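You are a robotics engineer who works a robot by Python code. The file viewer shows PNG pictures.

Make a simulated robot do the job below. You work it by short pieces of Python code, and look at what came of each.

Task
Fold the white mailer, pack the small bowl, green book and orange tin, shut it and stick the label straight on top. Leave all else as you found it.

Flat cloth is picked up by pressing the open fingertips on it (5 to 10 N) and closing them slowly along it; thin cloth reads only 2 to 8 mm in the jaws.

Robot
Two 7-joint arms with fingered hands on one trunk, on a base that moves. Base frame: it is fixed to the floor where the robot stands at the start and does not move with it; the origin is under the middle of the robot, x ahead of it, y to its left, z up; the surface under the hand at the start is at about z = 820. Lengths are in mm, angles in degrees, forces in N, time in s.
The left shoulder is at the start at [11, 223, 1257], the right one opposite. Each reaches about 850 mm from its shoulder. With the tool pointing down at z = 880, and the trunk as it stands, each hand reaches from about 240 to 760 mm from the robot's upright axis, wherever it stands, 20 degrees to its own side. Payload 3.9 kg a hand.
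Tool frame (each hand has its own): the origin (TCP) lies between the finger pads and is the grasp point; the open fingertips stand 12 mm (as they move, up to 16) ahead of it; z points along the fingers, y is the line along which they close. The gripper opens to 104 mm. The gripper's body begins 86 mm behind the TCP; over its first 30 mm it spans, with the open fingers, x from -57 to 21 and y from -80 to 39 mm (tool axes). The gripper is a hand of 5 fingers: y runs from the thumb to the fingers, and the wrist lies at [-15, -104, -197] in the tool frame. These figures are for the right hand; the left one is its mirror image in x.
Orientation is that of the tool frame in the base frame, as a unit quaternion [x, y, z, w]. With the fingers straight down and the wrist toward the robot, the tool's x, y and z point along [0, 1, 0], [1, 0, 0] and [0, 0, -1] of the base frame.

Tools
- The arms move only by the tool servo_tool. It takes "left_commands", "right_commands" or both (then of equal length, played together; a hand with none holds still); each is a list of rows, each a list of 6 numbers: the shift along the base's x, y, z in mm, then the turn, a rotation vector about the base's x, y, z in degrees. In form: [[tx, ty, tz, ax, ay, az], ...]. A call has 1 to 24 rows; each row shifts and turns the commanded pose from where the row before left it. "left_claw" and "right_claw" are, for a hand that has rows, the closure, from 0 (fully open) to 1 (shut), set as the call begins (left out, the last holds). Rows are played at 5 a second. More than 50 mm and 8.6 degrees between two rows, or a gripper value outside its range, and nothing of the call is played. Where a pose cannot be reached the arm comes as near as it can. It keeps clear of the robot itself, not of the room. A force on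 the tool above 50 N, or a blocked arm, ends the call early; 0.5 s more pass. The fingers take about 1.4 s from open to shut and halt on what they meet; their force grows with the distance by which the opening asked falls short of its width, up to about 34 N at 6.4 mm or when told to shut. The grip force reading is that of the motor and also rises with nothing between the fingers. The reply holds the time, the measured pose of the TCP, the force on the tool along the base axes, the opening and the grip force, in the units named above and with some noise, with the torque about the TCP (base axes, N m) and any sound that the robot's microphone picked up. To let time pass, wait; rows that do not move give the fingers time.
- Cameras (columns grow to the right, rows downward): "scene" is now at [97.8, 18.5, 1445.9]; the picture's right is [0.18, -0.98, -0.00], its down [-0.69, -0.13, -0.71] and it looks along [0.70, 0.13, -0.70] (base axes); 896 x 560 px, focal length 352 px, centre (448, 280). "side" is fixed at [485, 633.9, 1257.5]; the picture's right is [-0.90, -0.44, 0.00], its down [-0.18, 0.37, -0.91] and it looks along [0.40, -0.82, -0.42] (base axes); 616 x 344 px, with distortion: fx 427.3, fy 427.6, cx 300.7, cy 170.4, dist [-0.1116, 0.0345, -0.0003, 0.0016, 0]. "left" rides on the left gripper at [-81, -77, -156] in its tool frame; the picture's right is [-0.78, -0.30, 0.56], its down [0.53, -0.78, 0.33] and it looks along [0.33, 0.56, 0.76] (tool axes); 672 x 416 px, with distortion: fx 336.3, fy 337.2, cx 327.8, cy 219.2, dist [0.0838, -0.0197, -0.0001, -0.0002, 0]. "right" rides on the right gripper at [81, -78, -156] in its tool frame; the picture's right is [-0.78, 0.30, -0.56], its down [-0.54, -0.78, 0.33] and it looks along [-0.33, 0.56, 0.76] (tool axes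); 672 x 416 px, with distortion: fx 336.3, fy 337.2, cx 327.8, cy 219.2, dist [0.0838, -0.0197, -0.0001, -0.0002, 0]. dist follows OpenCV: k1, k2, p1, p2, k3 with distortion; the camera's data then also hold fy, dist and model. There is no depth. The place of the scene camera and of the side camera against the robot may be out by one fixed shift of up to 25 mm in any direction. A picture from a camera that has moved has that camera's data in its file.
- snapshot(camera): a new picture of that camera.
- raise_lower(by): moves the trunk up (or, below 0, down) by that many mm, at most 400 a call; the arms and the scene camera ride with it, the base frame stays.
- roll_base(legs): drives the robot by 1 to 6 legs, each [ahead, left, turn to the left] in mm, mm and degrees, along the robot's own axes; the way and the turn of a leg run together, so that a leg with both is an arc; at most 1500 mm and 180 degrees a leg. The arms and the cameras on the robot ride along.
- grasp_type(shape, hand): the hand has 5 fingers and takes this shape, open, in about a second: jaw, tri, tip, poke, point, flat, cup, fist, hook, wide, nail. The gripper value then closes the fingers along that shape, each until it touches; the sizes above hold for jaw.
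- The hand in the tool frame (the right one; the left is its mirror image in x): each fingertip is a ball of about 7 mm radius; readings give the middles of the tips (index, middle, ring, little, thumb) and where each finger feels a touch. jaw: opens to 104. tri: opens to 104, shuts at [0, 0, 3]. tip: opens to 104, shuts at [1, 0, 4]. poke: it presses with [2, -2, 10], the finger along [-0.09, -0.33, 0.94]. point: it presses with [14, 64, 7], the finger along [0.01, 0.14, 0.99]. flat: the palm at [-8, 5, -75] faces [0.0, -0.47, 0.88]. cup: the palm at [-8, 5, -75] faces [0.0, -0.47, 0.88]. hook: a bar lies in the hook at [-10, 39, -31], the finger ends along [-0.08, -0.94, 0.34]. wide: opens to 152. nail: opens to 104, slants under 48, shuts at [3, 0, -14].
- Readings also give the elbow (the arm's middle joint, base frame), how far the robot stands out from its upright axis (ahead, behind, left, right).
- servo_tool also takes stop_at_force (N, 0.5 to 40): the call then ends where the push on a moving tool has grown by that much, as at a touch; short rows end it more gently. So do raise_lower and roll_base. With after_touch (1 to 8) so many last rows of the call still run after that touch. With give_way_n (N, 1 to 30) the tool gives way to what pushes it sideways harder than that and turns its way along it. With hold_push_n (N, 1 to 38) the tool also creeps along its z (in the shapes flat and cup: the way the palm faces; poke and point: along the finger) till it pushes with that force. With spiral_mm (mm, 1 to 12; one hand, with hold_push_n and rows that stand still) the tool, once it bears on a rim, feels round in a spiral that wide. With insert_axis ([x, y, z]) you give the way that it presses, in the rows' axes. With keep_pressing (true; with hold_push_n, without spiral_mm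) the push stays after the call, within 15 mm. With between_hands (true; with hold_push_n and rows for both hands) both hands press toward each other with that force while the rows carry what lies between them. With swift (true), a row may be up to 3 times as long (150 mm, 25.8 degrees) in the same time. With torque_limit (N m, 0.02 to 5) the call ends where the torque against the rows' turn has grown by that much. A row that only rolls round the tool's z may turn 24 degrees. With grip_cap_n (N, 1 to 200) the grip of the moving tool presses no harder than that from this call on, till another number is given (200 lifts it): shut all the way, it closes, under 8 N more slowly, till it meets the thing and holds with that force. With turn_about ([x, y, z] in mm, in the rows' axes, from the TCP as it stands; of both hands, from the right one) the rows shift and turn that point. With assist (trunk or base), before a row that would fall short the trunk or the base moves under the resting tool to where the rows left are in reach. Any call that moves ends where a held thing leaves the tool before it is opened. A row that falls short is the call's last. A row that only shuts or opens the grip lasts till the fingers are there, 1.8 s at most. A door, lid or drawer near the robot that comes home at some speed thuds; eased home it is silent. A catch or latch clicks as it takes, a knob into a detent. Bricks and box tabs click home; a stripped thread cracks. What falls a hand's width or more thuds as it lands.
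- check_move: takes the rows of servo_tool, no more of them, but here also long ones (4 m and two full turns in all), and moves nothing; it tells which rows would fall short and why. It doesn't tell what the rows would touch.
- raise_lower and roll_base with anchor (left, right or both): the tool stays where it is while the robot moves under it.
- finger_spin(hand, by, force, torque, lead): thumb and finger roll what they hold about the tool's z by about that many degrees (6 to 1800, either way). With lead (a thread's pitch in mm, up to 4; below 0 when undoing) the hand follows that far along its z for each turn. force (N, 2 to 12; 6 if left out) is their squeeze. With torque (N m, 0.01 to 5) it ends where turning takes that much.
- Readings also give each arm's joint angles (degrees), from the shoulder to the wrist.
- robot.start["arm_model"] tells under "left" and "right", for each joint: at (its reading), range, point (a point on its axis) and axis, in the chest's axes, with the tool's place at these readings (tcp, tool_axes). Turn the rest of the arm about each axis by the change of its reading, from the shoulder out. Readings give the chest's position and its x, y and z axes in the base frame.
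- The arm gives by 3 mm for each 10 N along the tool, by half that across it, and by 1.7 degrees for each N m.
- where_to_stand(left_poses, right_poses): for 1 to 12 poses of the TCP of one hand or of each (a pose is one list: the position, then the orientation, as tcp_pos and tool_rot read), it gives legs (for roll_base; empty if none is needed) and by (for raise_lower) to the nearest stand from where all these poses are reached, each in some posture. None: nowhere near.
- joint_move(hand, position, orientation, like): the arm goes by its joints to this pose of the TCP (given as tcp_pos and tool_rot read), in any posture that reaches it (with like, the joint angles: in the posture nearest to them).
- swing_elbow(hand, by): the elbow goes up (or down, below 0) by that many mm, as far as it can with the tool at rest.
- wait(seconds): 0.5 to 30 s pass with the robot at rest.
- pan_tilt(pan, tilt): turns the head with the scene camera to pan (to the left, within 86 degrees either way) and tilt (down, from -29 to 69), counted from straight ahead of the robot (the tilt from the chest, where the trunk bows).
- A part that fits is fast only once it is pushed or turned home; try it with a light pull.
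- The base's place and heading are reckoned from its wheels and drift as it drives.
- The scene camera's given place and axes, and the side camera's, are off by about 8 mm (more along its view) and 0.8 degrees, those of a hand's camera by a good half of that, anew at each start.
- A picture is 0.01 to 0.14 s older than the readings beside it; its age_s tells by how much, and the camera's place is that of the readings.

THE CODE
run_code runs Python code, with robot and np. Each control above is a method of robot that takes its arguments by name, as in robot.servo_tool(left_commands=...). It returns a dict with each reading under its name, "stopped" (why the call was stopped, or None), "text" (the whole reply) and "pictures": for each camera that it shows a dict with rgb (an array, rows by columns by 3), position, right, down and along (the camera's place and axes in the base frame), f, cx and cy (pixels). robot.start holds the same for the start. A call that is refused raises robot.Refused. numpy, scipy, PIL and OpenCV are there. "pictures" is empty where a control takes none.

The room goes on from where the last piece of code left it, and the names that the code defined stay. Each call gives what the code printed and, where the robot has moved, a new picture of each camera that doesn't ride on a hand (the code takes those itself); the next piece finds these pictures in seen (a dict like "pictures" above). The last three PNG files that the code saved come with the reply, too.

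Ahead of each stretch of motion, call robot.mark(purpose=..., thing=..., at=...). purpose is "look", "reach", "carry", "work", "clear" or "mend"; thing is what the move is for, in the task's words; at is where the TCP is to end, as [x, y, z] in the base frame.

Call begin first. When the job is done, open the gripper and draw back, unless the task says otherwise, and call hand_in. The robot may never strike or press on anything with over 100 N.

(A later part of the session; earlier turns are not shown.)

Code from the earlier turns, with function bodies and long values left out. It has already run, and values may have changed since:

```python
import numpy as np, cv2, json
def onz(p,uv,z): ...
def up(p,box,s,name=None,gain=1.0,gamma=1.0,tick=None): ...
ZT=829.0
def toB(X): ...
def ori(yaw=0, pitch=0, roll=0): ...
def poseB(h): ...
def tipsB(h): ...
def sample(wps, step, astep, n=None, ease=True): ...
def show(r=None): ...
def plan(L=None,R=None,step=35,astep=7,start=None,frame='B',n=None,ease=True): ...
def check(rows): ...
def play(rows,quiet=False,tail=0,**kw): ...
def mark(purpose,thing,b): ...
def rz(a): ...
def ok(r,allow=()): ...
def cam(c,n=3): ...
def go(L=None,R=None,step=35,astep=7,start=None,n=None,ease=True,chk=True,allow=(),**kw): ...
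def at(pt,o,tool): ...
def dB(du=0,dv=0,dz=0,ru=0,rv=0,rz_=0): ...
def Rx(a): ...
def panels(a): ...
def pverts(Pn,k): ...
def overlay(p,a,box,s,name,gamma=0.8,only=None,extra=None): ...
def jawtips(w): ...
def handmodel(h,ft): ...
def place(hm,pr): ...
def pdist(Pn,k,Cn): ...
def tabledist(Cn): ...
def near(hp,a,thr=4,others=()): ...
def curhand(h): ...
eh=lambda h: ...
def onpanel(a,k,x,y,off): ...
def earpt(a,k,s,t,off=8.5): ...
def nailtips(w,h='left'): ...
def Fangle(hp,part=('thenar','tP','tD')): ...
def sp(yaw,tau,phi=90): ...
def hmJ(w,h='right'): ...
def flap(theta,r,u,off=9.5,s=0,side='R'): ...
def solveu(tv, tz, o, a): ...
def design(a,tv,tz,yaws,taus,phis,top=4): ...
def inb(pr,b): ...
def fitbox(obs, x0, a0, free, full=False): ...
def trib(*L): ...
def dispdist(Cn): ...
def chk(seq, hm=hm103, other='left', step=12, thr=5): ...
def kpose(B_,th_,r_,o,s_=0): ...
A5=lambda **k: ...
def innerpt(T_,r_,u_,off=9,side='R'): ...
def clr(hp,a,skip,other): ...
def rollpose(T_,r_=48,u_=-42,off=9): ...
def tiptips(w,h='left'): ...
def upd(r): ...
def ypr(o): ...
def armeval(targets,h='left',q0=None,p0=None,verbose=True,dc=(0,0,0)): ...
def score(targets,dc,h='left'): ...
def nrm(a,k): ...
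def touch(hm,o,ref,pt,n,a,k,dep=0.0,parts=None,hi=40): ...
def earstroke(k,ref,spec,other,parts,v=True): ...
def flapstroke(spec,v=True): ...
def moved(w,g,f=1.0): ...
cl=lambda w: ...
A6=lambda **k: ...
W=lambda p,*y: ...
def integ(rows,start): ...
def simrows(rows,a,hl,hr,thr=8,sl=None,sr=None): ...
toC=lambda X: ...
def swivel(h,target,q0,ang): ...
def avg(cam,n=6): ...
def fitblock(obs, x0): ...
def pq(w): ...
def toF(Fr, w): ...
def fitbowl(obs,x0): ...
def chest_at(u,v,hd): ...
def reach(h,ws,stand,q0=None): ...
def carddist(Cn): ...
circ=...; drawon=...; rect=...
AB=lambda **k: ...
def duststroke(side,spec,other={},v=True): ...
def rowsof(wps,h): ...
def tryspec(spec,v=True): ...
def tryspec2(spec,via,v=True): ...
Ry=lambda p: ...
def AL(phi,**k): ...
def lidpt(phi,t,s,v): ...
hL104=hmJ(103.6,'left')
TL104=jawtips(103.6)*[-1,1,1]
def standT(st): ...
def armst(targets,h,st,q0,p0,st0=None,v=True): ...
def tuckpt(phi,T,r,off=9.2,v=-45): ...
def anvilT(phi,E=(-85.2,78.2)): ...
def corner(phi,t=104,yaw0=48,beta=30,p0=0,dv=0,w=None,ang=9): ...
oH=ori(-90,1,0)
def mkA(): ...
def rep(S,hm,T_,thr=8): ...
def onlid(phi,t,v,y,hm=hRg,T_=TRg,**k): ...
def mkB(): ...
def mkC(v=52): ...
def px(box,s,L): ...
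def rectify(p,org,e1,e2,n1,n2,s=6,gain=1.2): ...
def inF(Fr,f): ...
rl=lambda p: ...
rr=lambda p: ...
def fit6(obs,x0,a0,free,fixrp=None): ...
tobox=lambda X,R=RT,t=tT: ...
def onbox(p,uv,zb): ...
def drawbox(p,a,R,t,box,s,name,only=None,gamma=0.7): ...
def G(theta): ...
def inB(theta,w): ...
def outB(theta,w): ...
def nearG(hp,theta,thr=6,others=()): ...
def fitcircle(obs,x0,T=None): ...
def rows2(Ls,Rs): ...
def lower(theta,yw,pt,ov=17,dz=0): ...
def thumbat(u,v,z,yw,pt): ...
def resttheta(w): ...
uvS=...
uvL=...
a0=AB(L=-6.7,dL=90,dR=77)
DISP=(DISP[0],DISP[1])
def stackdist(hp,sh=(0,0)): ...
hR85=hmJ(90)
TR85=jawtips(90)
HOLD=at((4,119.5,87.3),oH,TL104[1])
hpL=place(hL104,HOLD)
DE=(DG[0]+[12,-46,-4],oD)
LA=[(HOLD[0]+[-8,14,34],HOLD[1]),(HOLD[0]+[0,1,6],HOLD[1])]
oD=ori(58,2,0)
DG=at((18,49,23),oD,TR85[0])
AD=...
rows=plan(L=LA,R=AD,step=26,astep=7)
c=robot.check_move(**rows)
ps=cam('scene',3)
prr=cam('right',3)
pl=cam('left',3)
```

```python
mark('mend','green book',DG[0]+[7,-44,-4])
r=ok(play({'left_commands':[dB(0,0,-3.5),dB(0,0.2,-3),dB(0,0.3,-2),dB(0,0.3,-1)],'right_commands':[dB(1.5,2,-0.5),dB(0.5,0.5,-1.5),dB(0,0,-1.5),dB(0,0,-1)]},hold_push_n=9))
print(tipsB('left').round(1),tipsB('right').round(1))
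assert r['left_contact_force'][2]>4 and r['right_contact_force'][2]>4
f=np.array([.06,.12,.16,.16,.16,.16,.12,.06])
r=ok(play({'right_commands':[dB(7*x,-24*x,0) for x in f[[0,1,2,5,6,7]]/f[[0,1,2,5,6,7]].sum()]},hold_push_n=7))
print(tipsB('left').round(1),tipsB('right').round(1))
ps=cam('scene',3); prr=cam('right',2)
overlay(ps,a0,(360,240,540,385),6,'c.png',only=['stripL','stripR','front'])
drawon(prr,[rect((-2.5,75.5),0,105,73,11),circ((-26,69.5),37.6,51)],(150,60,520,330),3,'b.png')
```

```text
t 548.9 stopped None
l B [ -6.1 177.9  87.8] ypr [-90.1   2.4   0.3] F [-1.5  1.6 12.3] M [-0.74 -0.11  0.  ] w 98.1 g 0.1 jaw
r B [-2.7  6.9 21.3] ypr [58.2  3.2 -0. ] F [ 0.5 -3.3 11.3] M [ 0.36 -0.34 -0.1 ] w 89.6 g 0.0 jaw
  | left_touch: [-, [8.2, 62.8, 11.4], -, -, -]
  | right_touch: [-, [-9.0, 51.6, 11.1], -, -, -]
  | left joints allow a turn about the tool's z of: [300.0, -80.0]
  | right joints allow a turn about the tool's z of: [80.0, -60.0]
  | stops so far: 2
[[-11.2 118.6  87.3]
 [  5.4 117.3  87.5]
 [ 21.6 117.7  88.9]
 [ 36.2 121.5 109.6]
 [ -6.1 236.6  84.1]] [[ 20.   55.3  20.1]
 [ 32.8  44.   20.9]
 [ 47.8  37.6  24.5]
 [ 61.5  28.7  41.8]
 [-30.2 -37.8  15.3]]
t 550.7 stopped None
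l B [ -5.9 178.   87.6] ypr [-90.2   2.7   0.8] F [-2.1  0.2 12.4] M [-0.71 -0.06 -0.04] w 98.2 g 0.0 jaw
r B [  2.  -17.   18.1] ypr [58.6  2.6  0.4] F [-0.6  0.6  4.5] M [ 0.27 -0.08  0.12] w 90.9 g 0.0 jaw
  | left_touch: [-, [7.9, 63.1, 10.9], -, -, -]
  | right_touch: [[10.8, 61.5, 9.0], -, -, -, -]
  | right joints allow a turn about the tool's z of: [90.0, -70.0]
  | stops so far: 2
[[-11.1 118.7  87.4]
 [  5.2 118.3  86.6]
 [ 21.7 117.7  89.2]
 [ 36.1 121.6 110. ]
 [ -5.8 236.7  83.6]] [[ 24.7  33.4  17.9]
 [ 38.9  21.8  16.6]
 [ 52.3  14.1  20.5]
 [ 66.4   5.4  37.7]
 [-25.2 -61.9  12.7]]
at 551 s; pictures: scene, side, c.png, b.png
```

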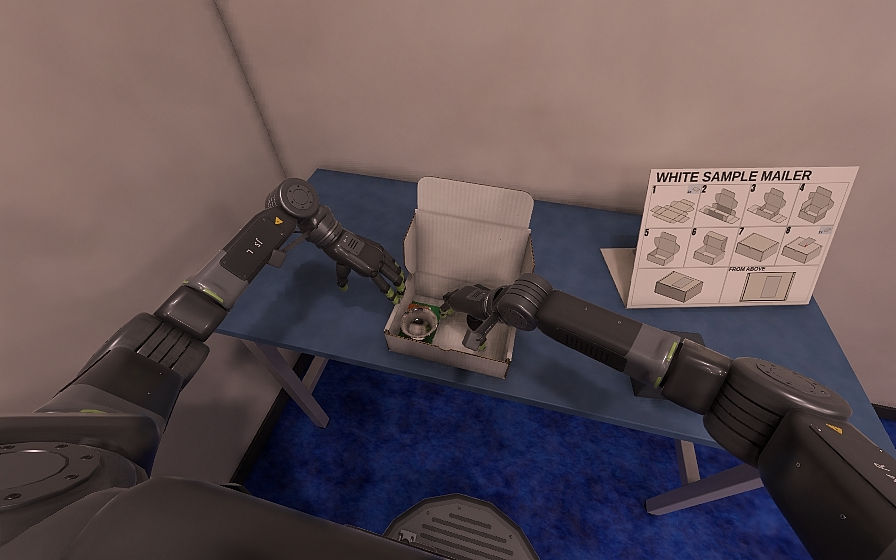

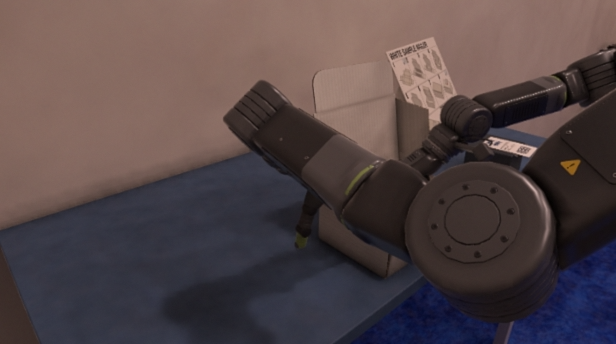

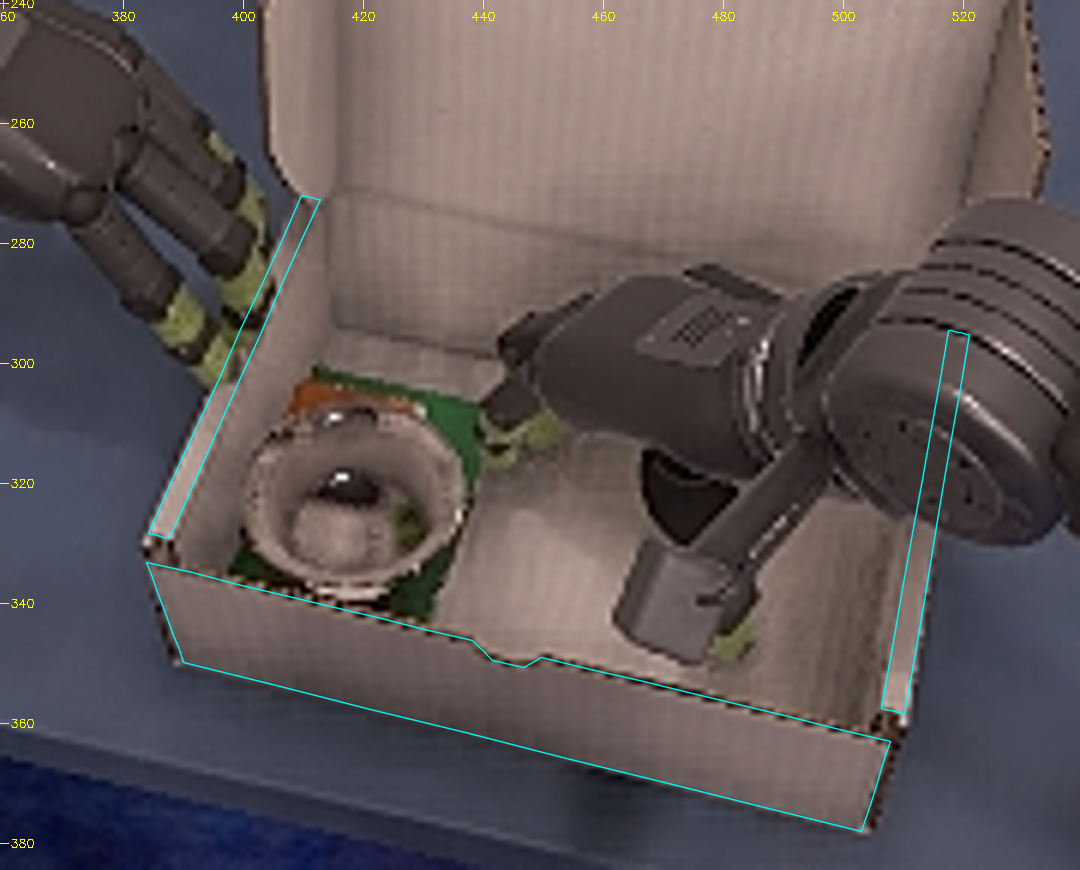

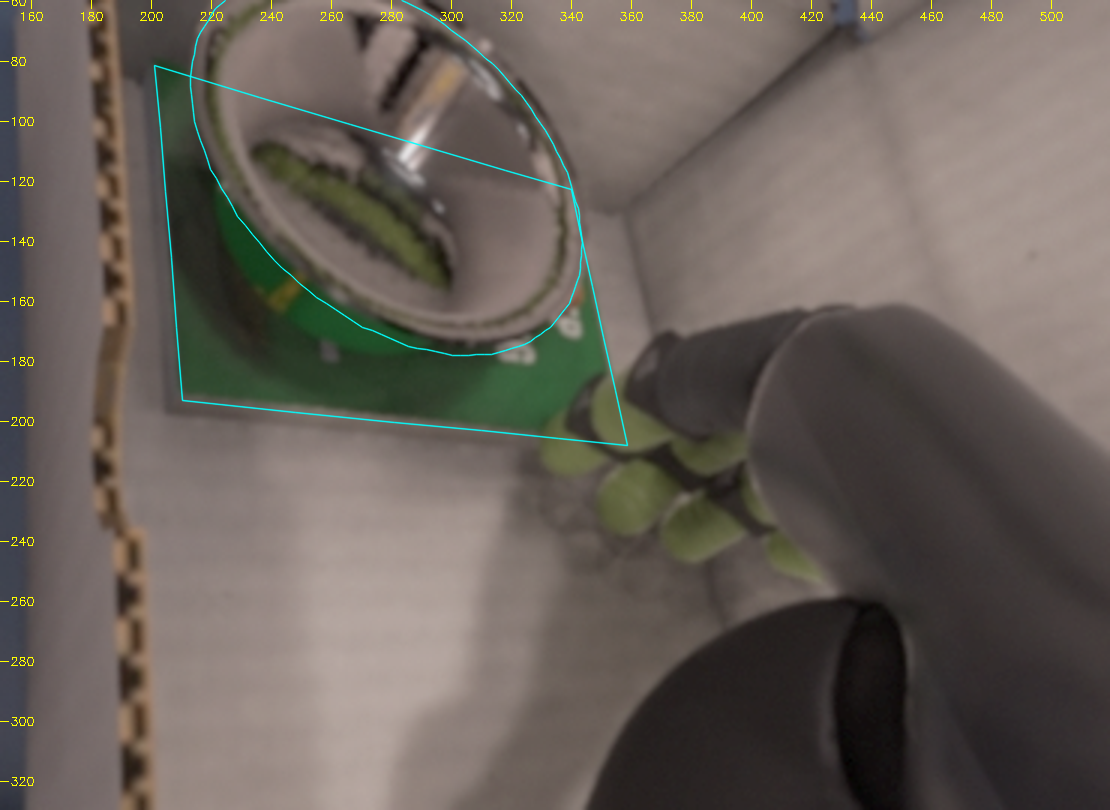

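```python
import inspect,time
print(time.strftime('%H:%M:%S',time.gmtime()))
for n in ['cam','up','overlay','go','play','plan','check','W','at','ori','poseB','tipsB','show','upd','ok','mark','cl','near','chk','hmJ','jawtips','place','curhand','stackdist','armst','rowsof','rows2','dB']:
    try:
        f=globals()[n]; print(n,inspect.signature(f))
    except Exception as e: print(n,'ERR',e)
ps=cam('scene','s1'); pl=cam('left','l1'); pr=cam('right','r1')
```

```text
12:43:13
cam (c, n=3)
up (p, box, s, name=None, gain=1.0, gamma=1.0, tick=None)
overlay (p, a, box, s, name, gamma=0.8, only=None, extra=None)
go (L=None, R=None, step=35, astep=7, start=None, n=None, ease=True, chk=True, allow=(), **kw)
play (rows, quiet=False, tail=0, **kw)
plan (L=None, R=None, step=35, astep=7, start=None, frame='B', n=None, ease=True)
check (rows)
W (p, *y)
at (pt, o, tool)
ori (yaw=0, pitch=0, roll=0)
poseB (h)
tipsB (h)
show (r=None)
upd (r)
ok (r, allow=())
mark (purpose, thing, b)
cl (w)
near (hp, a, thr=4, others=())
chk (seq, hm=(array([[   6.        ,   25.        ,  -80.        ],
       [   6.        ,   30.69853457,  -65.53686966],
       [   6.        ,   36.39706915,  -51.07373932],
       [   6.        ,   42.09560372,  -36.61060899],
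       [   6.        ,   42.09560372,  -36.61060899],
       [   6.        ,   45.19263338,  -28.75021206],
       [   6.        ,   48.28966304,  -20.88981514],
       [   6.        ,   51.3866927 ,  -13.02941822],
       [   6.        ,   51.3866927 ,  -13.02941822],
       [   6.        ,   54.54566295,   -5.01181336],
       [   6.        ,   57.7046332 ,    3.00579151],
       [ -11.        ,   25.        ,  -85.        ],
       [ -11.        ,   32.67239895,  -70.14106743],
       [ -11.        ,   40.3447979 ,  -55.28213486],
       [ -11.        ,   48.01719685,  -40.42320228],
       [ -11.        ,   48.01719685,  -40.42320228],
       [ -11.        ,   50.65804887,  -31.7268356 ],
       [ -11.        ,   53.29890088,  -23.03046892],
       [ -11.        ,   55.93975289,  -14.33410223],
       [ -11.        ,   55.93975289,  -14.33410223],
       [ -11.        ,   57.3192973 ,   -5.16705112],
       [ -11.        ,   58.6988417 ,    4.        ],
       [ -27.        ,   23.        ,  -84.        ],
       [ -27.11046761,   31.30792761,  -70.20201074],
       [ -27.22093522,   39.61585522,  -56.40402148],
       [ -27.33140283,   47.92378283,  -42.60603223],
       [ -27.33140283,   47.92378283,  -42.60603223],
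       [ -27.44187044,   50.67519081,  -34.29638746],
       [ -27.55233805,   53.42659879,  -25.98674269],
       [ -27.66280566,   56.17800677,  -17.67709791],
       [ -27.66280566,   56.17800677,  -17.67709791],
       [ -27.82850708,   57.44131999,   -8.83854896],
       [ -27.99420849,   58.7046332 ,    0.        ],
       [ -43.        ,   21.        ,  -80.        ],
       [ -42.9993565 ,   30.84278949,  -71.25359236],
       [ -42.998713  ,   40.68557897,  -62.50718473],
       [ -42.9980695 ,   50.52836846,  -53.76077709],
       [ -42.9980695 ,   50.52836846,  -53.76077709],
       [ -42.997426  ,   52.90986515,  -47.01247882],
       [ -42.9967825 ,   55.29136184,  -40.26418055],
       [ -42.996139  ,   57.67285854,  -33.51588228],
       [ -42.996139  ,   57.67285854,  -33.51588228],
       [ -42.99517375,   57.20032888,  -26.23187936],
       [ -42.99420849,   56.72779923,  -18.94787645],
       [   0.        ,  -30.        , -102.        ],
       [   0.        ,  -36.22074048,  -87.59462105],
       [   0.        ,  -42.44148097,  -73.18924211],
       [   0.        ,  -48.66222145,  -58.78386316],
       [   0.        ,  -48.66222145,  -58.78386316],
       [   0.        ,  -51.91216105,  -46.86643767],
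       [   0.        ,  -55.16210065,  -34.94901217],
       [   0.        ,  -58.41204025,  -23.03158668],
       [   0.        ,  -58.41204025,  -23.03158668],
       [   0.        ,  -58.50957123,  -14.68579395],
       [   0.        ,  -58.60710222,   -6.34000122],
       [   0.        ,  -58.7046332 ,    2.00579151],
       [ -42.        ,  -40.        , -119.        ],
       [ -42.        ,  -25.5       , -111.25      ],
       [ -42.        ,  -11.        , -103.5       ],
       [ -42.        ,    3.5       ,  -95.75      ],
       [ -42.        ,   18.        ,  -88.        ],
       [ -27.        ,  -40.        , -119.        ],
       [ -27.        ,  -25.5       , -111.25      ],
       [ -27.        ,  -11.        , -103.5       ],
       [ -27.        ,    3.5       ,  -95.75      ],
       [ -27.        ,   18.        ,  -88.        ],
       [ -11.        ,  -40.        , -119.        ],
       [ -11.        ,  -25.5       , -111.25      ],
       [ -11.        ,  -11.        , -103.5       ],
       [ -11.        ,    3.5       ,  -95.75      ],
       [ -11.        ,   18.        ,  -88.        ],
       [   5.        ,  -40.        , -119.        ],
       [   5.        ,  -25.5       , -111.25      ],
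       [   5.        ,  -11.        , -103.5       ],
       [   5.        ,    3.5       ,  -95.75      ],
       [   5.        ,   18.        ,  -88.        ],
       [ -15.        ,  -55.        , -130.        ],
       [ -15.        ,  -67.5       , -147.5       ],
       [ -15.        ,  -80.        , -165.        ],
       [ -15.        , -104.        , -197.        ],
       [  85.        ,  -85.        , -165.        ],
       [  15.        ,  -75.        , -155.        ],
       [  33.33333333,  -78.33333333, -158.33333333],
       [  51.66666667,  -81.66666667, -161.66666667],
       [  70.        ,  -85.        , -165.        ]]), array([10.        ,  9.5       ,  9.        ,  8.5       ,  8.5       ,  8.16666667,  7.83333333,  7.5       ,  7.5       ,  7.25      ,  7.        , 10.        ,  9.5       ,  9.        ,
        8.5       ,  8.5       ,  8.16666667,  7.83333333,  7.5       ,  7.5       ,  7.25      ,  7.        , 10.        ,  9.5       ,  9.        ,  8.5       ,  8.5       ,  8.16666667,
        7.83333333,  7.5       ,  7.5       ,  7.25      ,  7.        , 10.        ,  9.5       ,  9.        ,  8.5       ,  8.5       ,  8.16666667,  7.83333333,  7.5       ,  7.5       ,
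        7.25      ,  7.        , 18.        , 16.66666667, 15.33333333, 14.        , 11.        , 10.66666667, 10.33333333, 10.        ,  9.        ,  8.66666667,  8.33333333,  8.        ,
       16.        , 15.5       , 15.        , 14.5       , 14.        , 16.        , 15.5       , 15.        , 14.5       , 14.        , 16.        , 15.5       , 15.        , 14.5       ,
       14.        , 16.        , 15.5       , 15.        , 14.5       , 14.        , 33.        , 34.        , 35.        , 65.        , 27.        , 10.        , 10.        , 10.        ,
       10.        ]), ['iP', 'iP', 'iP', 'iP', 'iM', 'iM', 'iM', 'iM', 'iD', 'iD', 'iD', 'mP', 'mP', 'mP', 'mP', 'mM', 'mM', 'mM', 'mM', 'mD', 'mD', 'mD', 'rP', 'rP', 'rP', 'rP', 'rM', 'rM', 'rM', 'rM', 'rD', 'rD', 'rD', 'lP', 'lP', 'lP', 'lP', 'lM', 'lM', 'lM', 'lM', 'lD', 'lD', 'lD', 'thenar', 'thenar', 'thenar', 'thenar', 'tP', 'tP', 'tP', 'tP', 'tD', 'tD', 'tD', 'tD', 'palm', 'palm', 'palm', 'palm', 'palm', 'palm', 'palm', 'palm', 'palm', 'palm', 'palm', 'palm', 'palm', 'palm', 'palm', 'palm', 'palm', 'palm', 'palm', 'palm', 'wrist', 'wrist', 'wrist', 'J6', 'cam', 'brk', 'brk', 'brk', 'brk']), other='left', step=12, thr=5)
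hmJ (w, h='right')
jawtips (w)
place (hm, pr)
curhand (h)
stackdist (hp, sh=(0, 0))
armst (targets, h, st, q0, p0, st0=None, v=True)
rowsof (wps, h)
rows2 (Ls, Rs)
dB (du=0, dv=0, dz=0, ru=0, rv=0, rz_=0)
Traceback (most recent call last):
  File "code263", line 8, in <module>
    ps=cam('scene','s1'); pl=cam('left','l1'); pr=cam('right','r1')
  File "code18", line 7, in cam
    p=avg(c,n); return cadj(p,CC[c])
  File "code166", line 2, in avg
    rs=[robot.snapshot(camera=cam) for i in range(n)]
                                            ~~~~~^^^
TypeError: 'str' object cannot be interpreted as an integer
at 551 s; pictures: none, as the robot has not moved
```

```python
ps=cam('scene'); pl=cam('left'); pr=cam('right'); pd=cam('side')
from PIL import Image
print(ps.keys())
up(ps,(200,150,760,500),2,'s1.png',gamma=0.8)
up(pr,(0,0,672,416),1.6,'r1.png',gamma=0.8)
up(pl,(0,0,672,416),1.6,'l1.png',gamma=0.8)
show()
```

```text
dict_keys(['position', 'right', 'down', 'along', 'f', 'cx', 'cy', 'age_s', 'rgb'])
t 550.7 stopped None
l B [ -5.9 178.   87.6] ypr [-90.2   2.7   0.8] F [-2.1  0.2 12.4] M [-0.71 -0.06 -0.04] w 98.2 g 0.0 jaw
r B [  2.  -17.   18.1] ypr [58.6  2.6  0.4] F [-0.6  0.6  4.5] M [ 0.27 -0.08  0.12] w 90.9 g 0.0 jaw
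  | left_touch: [-, [7.9, 63.1, 10.9], -, -, -]
  | right_touch: [[10.8, 61.5, 9.0], -, -, -, -]
  | right joints allow a turn about the tool's z of: [90.0, -70.0]
  | stops so far: 2
at 551 s; pictures: s1.png, r1.png, l1.png
```

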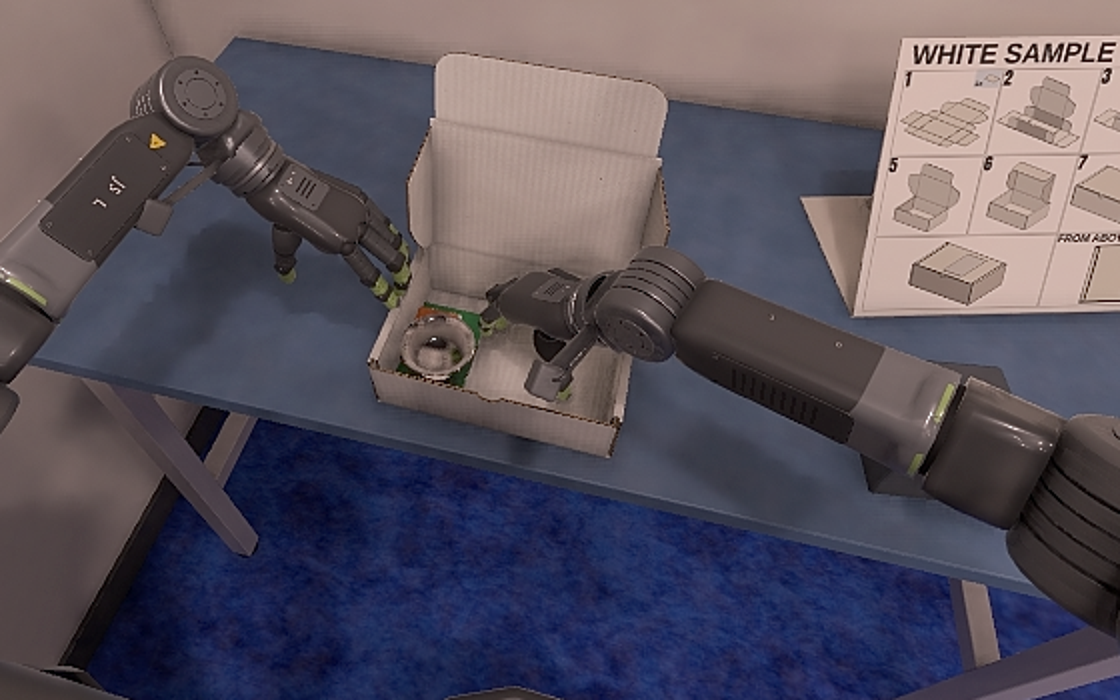

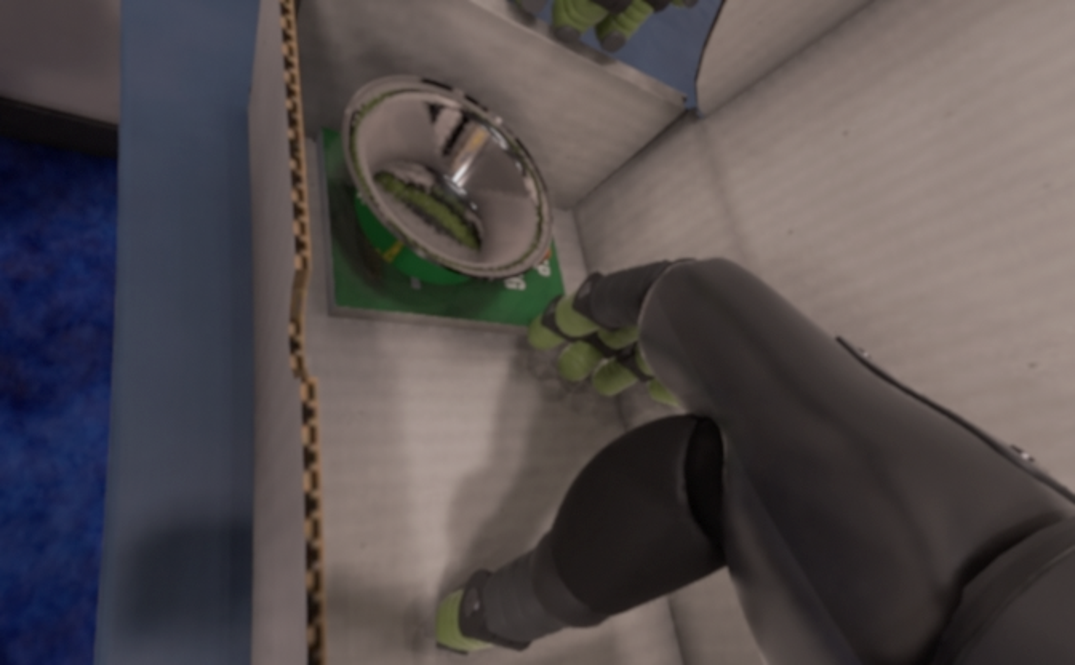

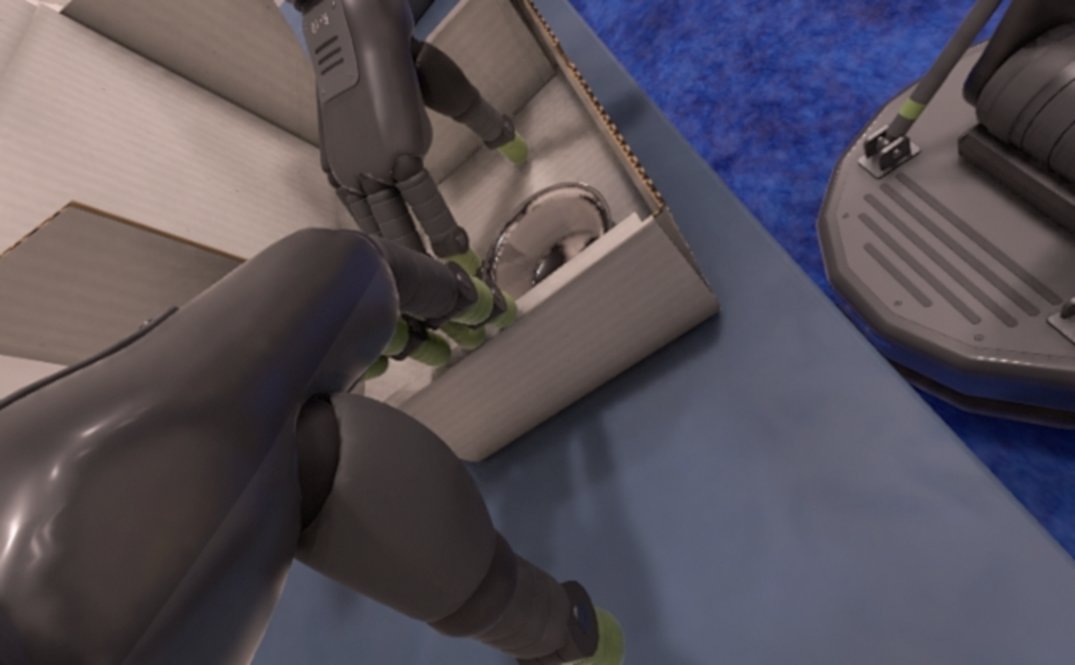

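```python
up(pr,(180,20,420,240),4.5,'r1.png',gamma=0.7,tick=20)
up(ps,(370,280,470,365),11,'s1.png',gamma=0.7,tick=10)
```

```text
at 551 s; pictures: r1.png, s1.png
```

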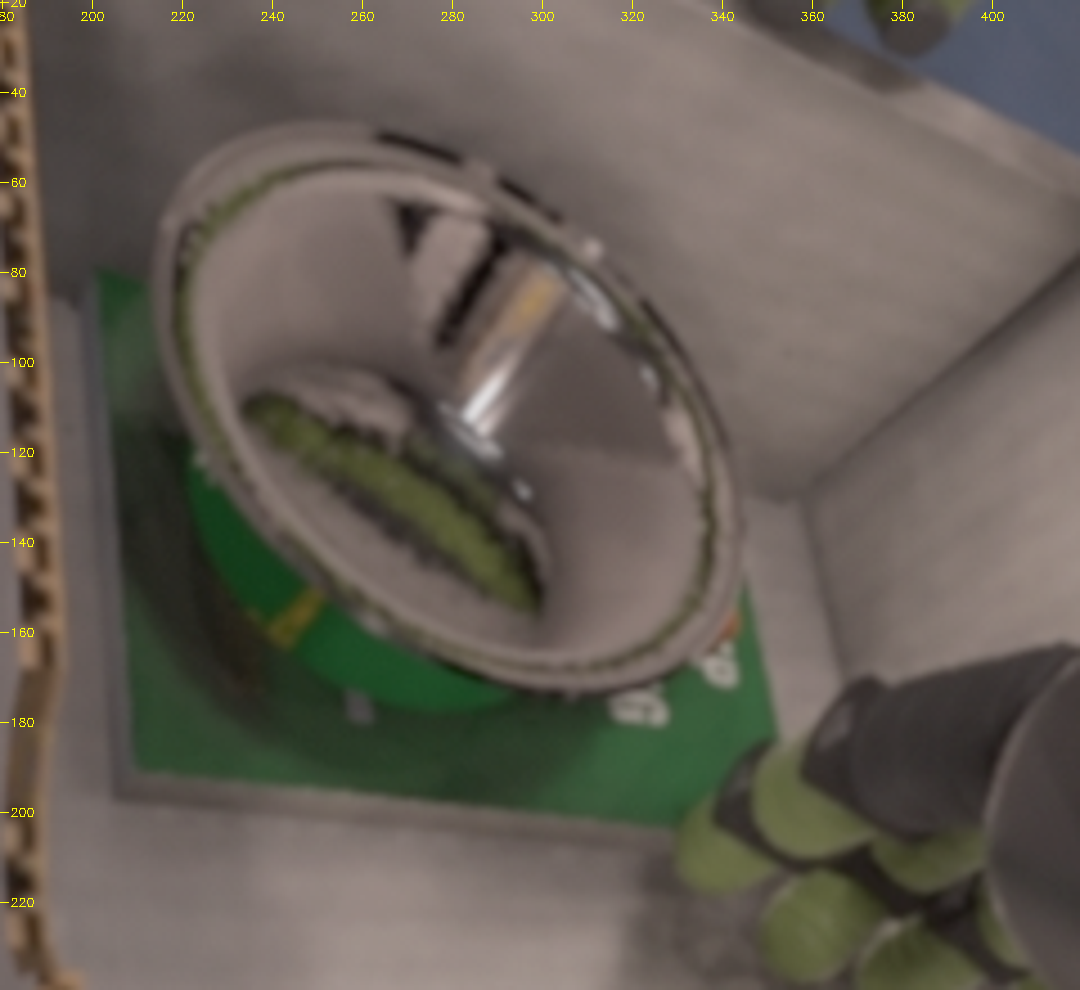

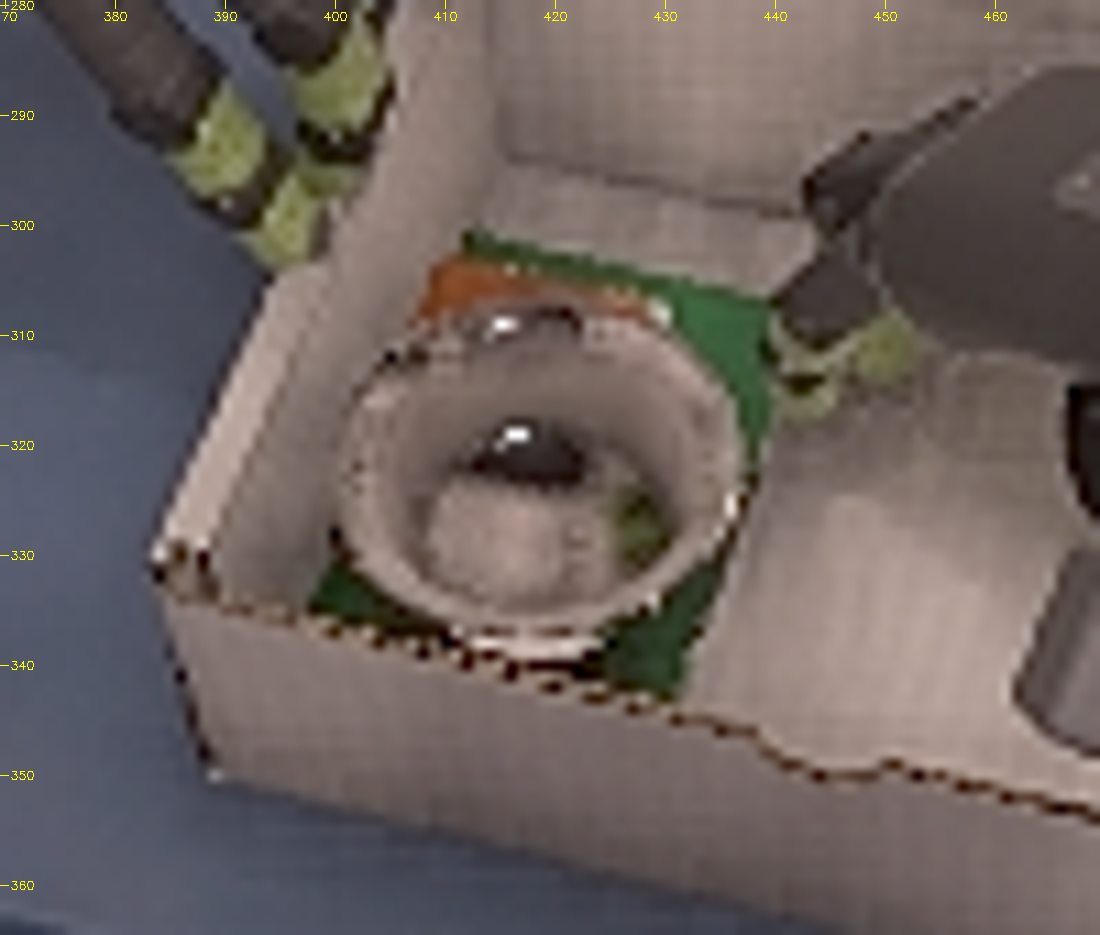

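```python
bx=(180,20,420,240)
for z in (10,13,16):
    print(z,toB(onz(pr,px(bx,4.5,[(97,270),(135,770),(680,825),(775,720),(747,580)]),ZT+z)).round(1).tolist())
print('floor',toB(onz(pr,px(bx,4.5,[(80,305),(115,797),(805,497),(840,670),(660,838)]),ZT+2.5)).round(1).tolist())
bs=(370,280,470,365)
print('scene',toB(onz(ps,px(bs,11,[(465,230),(770,300),(683,690)]),ZT+13)).round(1).tolist())
print('scene floor',toB(onz(ps,px(bs,11,[(495,155),(800,215)]),ZT+2.5)).round(1).tolist())
print('tin',toB(onz(ps,px(bs,11,[(437,260),(665,303)]),ZT+24)).round(1).tolist())
rimR=px(bx,4.5,[(160,230),(215,150),(310,121),(430,135),(560,200),(650,295),(720,420),(745,520),(725,620),(650,678),(560,692),(440,665),(330,600),(240,510),(180,410),(155,310)])
rimS=px(bs,11,[(337,490),(365,405),(440,335),(540,305),(640,320),(715,390),(750,470),(735,545),(680,605),(590,648),(500,655),(410,620),(350,560)])
up(pl,(280,90,420,210),7,'l1.png',gamma=0.7,tick=10)
z,X,n=fitcircle([(pr,rimR),(ps,rimS)],[-26,69.5,51,10,2,37.6])
drawon(pr,[X[::4]]+[pverts(panels(a0),k) for k in ('front','back','inL','stripL')],(100,0,460,260),3,'r1.png')
drawon(pl,[X[::4]]+[pverts(panels(a0),k) for k in ('front','back','inL','stripL','outL')],(220,20,480,300),3.5,'l1.png')
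```

```text
10 [[-54.6, 114.4, 10.0], [-55.0, 40.9, 10.0], [25.9, 41.3, 10.0], [50.3, 62.6, 10.0], [50.9, 89.5, 10.0]]
13 [[-55.6, 111.5, 13.0], [-56.0, 39.3, 13.0], [23.5, 39.8, 13.0], [47.3, 60.6, 13.0], [48.0, 87.0, 13.0]]
16 [[-56.6, 108.6, 16.0], [-57.0, 37.8, 16.0], [21.0, 38.2, 16.0], [44.4, 58.7, 16.0], [45.1, 84.6, 16.0]]
floor [[-54.8, 114.7, 2.5], [-55.1, 40.8, 2.5], [78.1, 117.9, 2.5], [76.4, 80.3, 2.5], [27.7, 42.6, 2.5]]
scene [[48.8, 112.7, 13.0], [48.2, 47.2, 13.0], [-43.1, 38.1, 13.0]]
scene floor [[76.7, 116.3, 2.5], [78.3, 49.4, 2.5]]
tin [[32.4, 112.2, 24.0], [34.3, 64.8, 24.0]]
centre [-28.5  67.8  56.1] normal [-0.03 -0.    1.  ] r 36.4 rms 0.86
at 551 s; pictures: r1.png, l1.png
```

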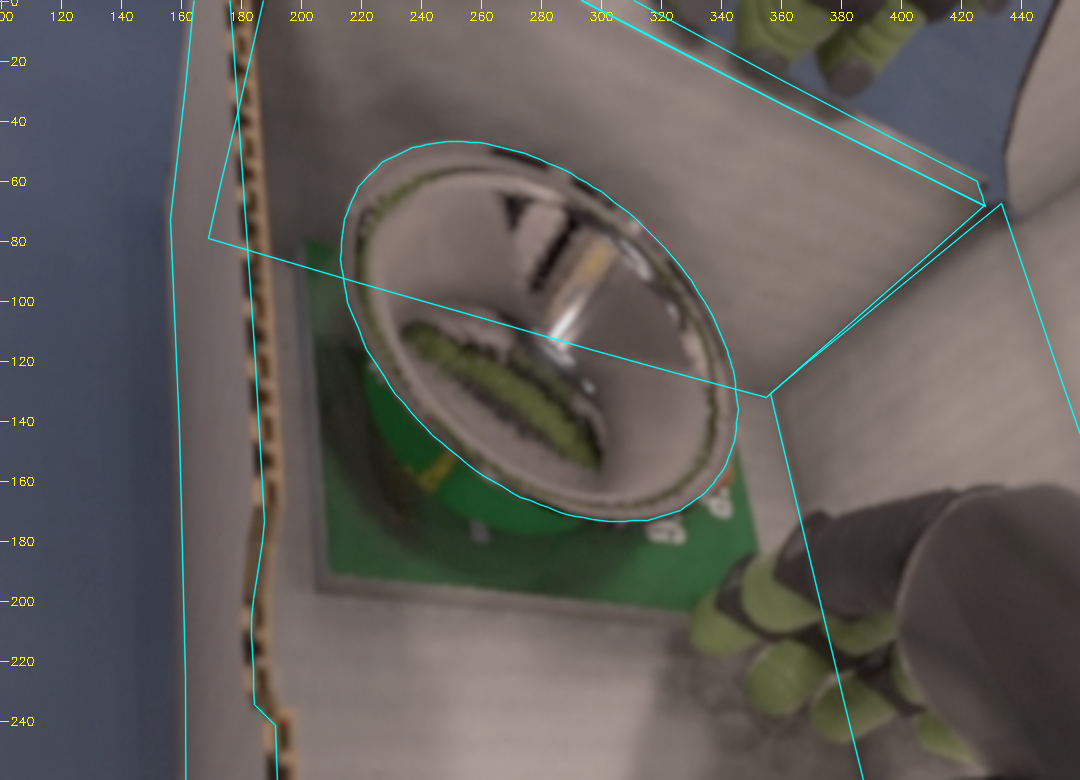

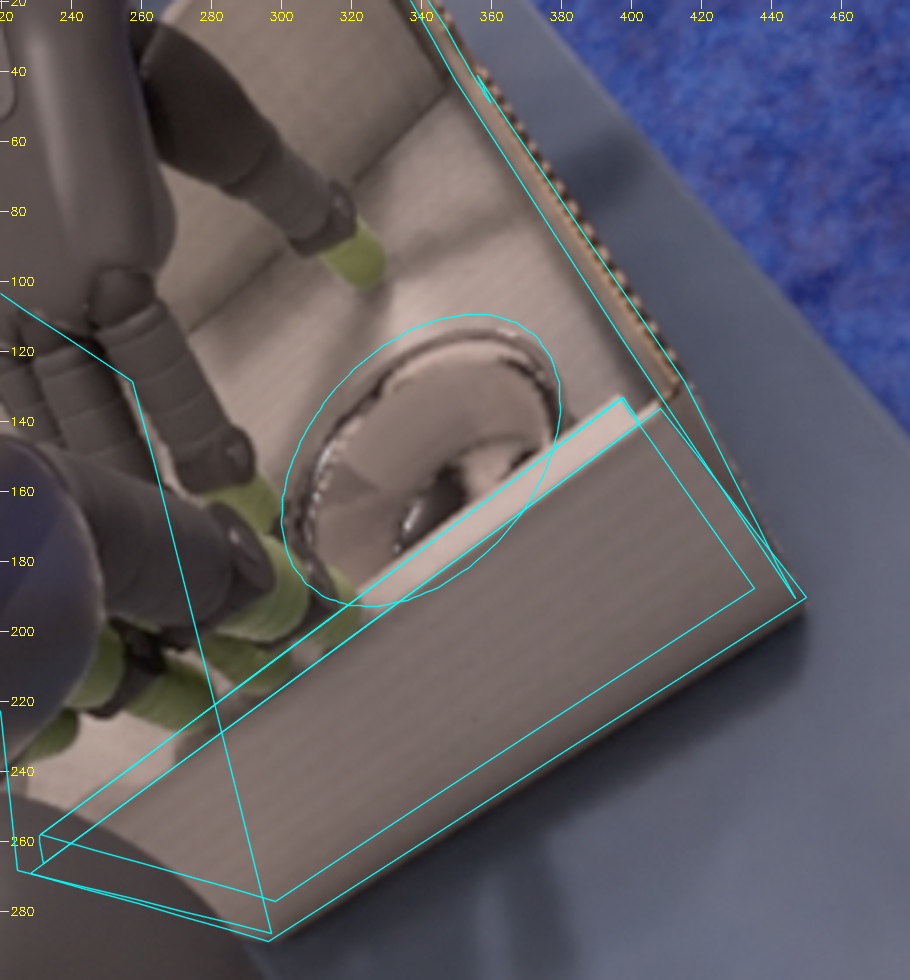

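```python
rimL=px((220,20,480,300),3.5,[(302,520),(315,460),(355,400),(420,345),(475,329),(525,340),(555,380),(560,420)])
z,X,n=fitcircle([(pr,rimR),(ps,rimS),(pl,rimL)],[-26,69.5,51,10,2,37.6])
hpL=curhand('left'); print(tipsB('left').round(1))
def bowld(hp,c,zr=52):
    C=hp[0]; r_=np.hypot(C[:,0]-c[0],C[:,1]-c[1]); z0=zr-28; dz=np.clip(C[:,2],z0,zr); db=np.hypot(np.maximum(r_-(25+(dz-z0)/28*12.3),0),C[:,2]-dz)-hp[1]
    db=np.minimum(db,np.hypot(r_-37.3,C[:,2]-zr)-hp[1]); o={}
    for i in np.where(db<8)[0]: o[hp[2][i]]=min(o.get(hp[2][i],99),round(db[i],1))
    return o
cB=np.array([-26.8,68.8])
for w_ in (86,):
  hm=hmJ(w_)
  for y in [(30,0,0),(35,0,0),(35,0,12),(30,0,12),(40,0,12),(35,8,12),(35,-8,12)]:
    o=ori(*y); wp=at([cB[0],cB[1],41],o,[-1.5,0,3])
    print(y,wp[0].round(),(jawtips(w_)@o.T+wp[0]).round().tolist()); print('   ',near(place(hm,wp),a0,thr=8,others=[hpL]),bowld(place(hm,(wp[0]+[0,0,11],o)),cB))
```

```text
centre [-26.4  70.9  52.7] normal [-0.01 -0.    1.  ] r 37.4 rms 1.38
[[-11.1 118.7  87.4]
 [  5.2 118.3  86.6]
 [ 21.7 117.7  89.2]
 [ 36.1 121.6 110. ]
 [ -5.8 236.7  83.6]]
(30, 0, 0) [-28.  70.  44.] [[12.0, 100.0, 41.0], [21.0, 86.0, 40.0], [30.0, 71.0, 44.0], [36.0, 58.0, 61.0], [-71.0, 45.0, 42.0]]
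    front:{tP: -4, tD: -3} stripL:{iP: 7, iM: 7} inL:{iP: 7, iM: 5, iD: 5} hand:iP-mD 6 {'iD': np.float64(5.6), 'mD': np.float64(6.8), 'tD': np.float64(5.1)}
(35, 0, 0) [-28.  70.  44.] [[9.0, 103.0, 41.0], [20.0, 90.0, 40.0], [30.0, 76.0, 44.0], [37.0, 63.0, 61.0], [-69.0, 41.0, 42.0]]
    front:{tP: -2, tD: -1} eBL:{iM: 6, iD: 6} stripL:{iP: 4, iM: 4} inL:{iP: 4, iM: 2, iD: 2} hand:iP-mD 3 {'iD': np.float64(5.6), 'mD': np.float64(6.8), 'tD': np.float64(5.1)}
(35, 0, 12) [-27.  69.  44.] [[9.0, 103.0, 42.0], [20.0, 90.0, 38.0], [30.0, 76.0, 38.0], [39.0, 60.0, 52.0], [-69.0, 41.0, 42.0]]
    front:{tP: 1, tD: 2} eBL:{iD: 7} inL:{iM: 5, iD: 2} hand:iP-mD 10 {'iD': np.float64(5.7), 'mD': np.float64(7.0), 'tD': np.float64(5.1)}
(30, 0, 12) [-27.  70.  44.] [[12.0, 100.0, 42.0], [21.0, 86.0, 38.0], [30.0, 71.0, 38.0], [38.0, 55.0, 52.0], [-71.0, 45.0, 42.0]]
    front:{tP: -1, tD: 0} inL:{iD: 5} hand:iP-mD 14 {'iD': np.float64(5.7), 'mD': np.float64(7.0), 'tD': np.float64(5.1)}
(40, 0, 12) [-27.  69.  44.] [[6.0, 106.0, 42.0], [17.0, 94.0, 38.0], [29.0, 81.0, 38.0], [39.0, 66.0, 52.0], [-66.0, 37.0, 42.0]]
    front:{tP: 5, tD: 5} eBL:{iM: 6, iD: 4} outL:{iD: 6} stripL:{iM: 6} inL:{iM: 2, iD: -1} hand:iP-mD 7 {'iD': np.float64(5.7), 'mD': np.float64(7.0), 'tD': np.float64(5.1)}
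(35, 8, 12) [-28.  69.  44.] [[9.0, 103.0, 49.0], [19.0, 90.0, 45.0], [29.0, 76.0, 45.0], [37.0, 59.0, 59.0], [-69.0, 41.0, 35.0]]
    front:{tP: -2, tD: -1} eBL:{iD: 7} inL:{iM: 7, iD: 3} hand:iM-mD 11 {'iD': np.float64(7.5), 'mD': np.float64(7.2), 'tD': np.float64(6.0)}
(35, -8, 12) [-27.  70.  44.] [[9.0, 103.0, 36.0], [19.0, 90.0, 31.0], [29.0, 76.0, 31.0], [40.0, 61.0, 45.0], [-68.0, 41.0, 49.0]]
    front:{tP: 5, tD: 4} eBL:{iD: 7} inL:{iP: 8, iM: 3, iD: 2} hand:iP-rD 10 {'iD': np.float64(6.2), 'tD': np.float64(6.8)}
at 551 s; pictures: none, as the robot has not moved
```

```python
cB=np.array([-26.5,70.0]); w_=84; hm84=hmJ(w_)
oB=ori(37,-2,12); G=at([cB[0],cB[1],42],oB,[-1.5,0,3])
P0=poseB('right')
path1=[(np.array([-2,-14,45.]),ori(54,1,3)),(np.array([-12,8,72.]),ori(47,-1,7)),(G[0]+[2,-8,28],ori(38,-3,12)),(G[0]+[0,0,22],oB),G]
def walk(wps,hm,a=None,thr=6,extra=None,step=12):
    for w in sample(wps,step,6,ease=False)[1:]:
        hp=place(hm,w); s_=near(hp,a or a0,thr=thr,others=[hpL]); e=extra(hp) if extra else ''
        print(w[0].round(),np.round(ypr(w[1])),s_,e)
walk([P0]+path1,hm84,extra=lambda hp:{k:float(v) for k,v in bowld(hp,cB,52.5).items()})
print('--carry')
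for yw,cS in [(25,(-3,-48)),(15,(-3,-45))]:
    oS=rz(yw-37)@oB; S=at([cS[0],cS[1],42-21],oS,[-1.5,0,3])
    walk([G,(G[0]+[3,-3,12],oB),(np.array([-5,-20,55.]),oS),(S[0]+[0,0,15],oS),S,(S[0]+[0,0,60],oS)],hm84,step=25)
```

```text
[  0. -16.  30.] [57.  2.  2.]  {}
[ -1. -14.  41.] [55.  1.  3.]  {}
[-4. -9. 51.] [52.  1.  4.]  {}
[-7. -2. 59.] [50. -0.  5.]  {}
[-11.   5.  68.] [48. -1.  6.]  {}
[-14.  14.  72.] [46. -1.  8.]  {}
[-16.  26.  72.] [44. -2.  9.]  {}
[-19.  37.  73.] [42. -2. 10.]  {}
[-22.  49.  73.] [40. -2. 11.] hand:iM-rD 21 {}
[-24.  60.  73.] [38. -3. 12.] hand:iM-mD 12 {}
[-27.  70.  68.] [37. -2. 12.] stripL:{iM: 4, iD: 4} inL:{iM: 4, iD: 2} hand:iM-mD 4 {'mD': 7.4}
[-27.  71.  57.] [37. -2. 12.] front:{tP: 6} eBL:{iD: 5} stripL:{iM: 4, iD: 6} inL:{iM: 2, iD: 0} hand:iM-mD 5 {'iD': 4.7, 'mD': 6.0, 'tD': 4.7}
[-27.  71.  45.] [37. -2. 12.] front:{tP: 5, tD: 5} eBL:{iD: 5} inL:{iM: 2, iD: 0} hand:iP-mD 7 {'iM': 6.1, 'iD': 5.0, 'tD': 5.2}
--carry
[-22.  57.  57.] [36. -2. 12.] hand:iM-rD 18 
[-17.  35.  56.] [32. -2. 12.]  
[-12.  12.  56.] [29. -2. 12.]  
[ -7. -11.  55.] [26. -2. 12.]  
[ -4. -32.  48.] [25. -2. 12.]  
[ -3. -47.  34.] [25. -2. 12.]  
[ -3. -47.  38.] [25. -2. 12.]  
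[ -3. -47.  61.] [25. -2. 12.]  
[ -3. -47.  84.] [25. -2. 12.]  
[-22.  58.  57.] [35. -2. 12.] hand:iM-rD 19 
[-17.  36.  56.] [29. -2. 12.]  
[-12.  13.  56.] [23. -2. 12.]  
[-7. -9. 55.] [18. -2. 12.]  
[ -4. -29.  49.] [15. -2. 12.]  
[ -3. -44.  34.] [15. -2. 12.]  
[ -3. -44.  38.] [15. -2. 12.]  
[ -3. -44.  61.] [15. -2. 12.]  
[ -3. -44.  84.] [15. -2. 12.]
at 551 s; pictures: none, as the robot has not moved
```

```python
oB=ori(35,-2,12); G=at([cB[0],cB[1],42],oB,[-1.5,0,3])
mark('mend','small bowl',G[0])
path1=[(np.array([-2,-14,46.]),ori(54,1,3)),(np.array([-12,8,74.]),ori(47,-1,7)),(G[0]+[1,-7,30],ori(37,-3,12)),(G[0]+[0,-1,24],oB)]
go(R=path1,step=28,right_claw=cl(84))
pr=cam('right'); ps=cam('scene'); pl=cam('left')
print(tipsB('right').round(1))
drawon(pr,[X[::4]]+[pverts(panels(a0),k) for k in ('front','back','inL','stripL')],(150,100,550,416),2.6,'r1.png')
up(ps,(350,230,500,365),7,'s1.png',gamma=0.7,tick=10)
up(pl,(220,20,480,300),3.5,'l1.png',gamma=0.7)
```

```text
t 553.2 stopped None
l B [ -4.6 179.4  89.4] ypr [-90.2   2.8   0.6] F [-2.4  0.1 12. ] M [-0.8  -0.07 -0.15] w 98.2 g 0.1 jaw
r B [-25.7  65.5  66.9] ypr [35.  -2.7 11.8] F [ 0.2 -0.1  0.3] M [-0.03  0.02 -0.02] w 84.6 g 0.1 jaw
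  | left_touch: [-, [7.6, 61.6, 11.5], -, -, -]
  | right joints allow a turn about the tool's z of: [50.0, -80.0]
  | stops so far: 2
[[ 10.2  99.1  62.9]
 [ 19.6  84.9  58. ]
 [ 30.2  72.6  58.9]
 [ 41.5  57.9  71.5]
 [-66.9  37.2  66.8]]
at 553 s; pictures: scene, side, r1.png, s1.png, l1.png
```

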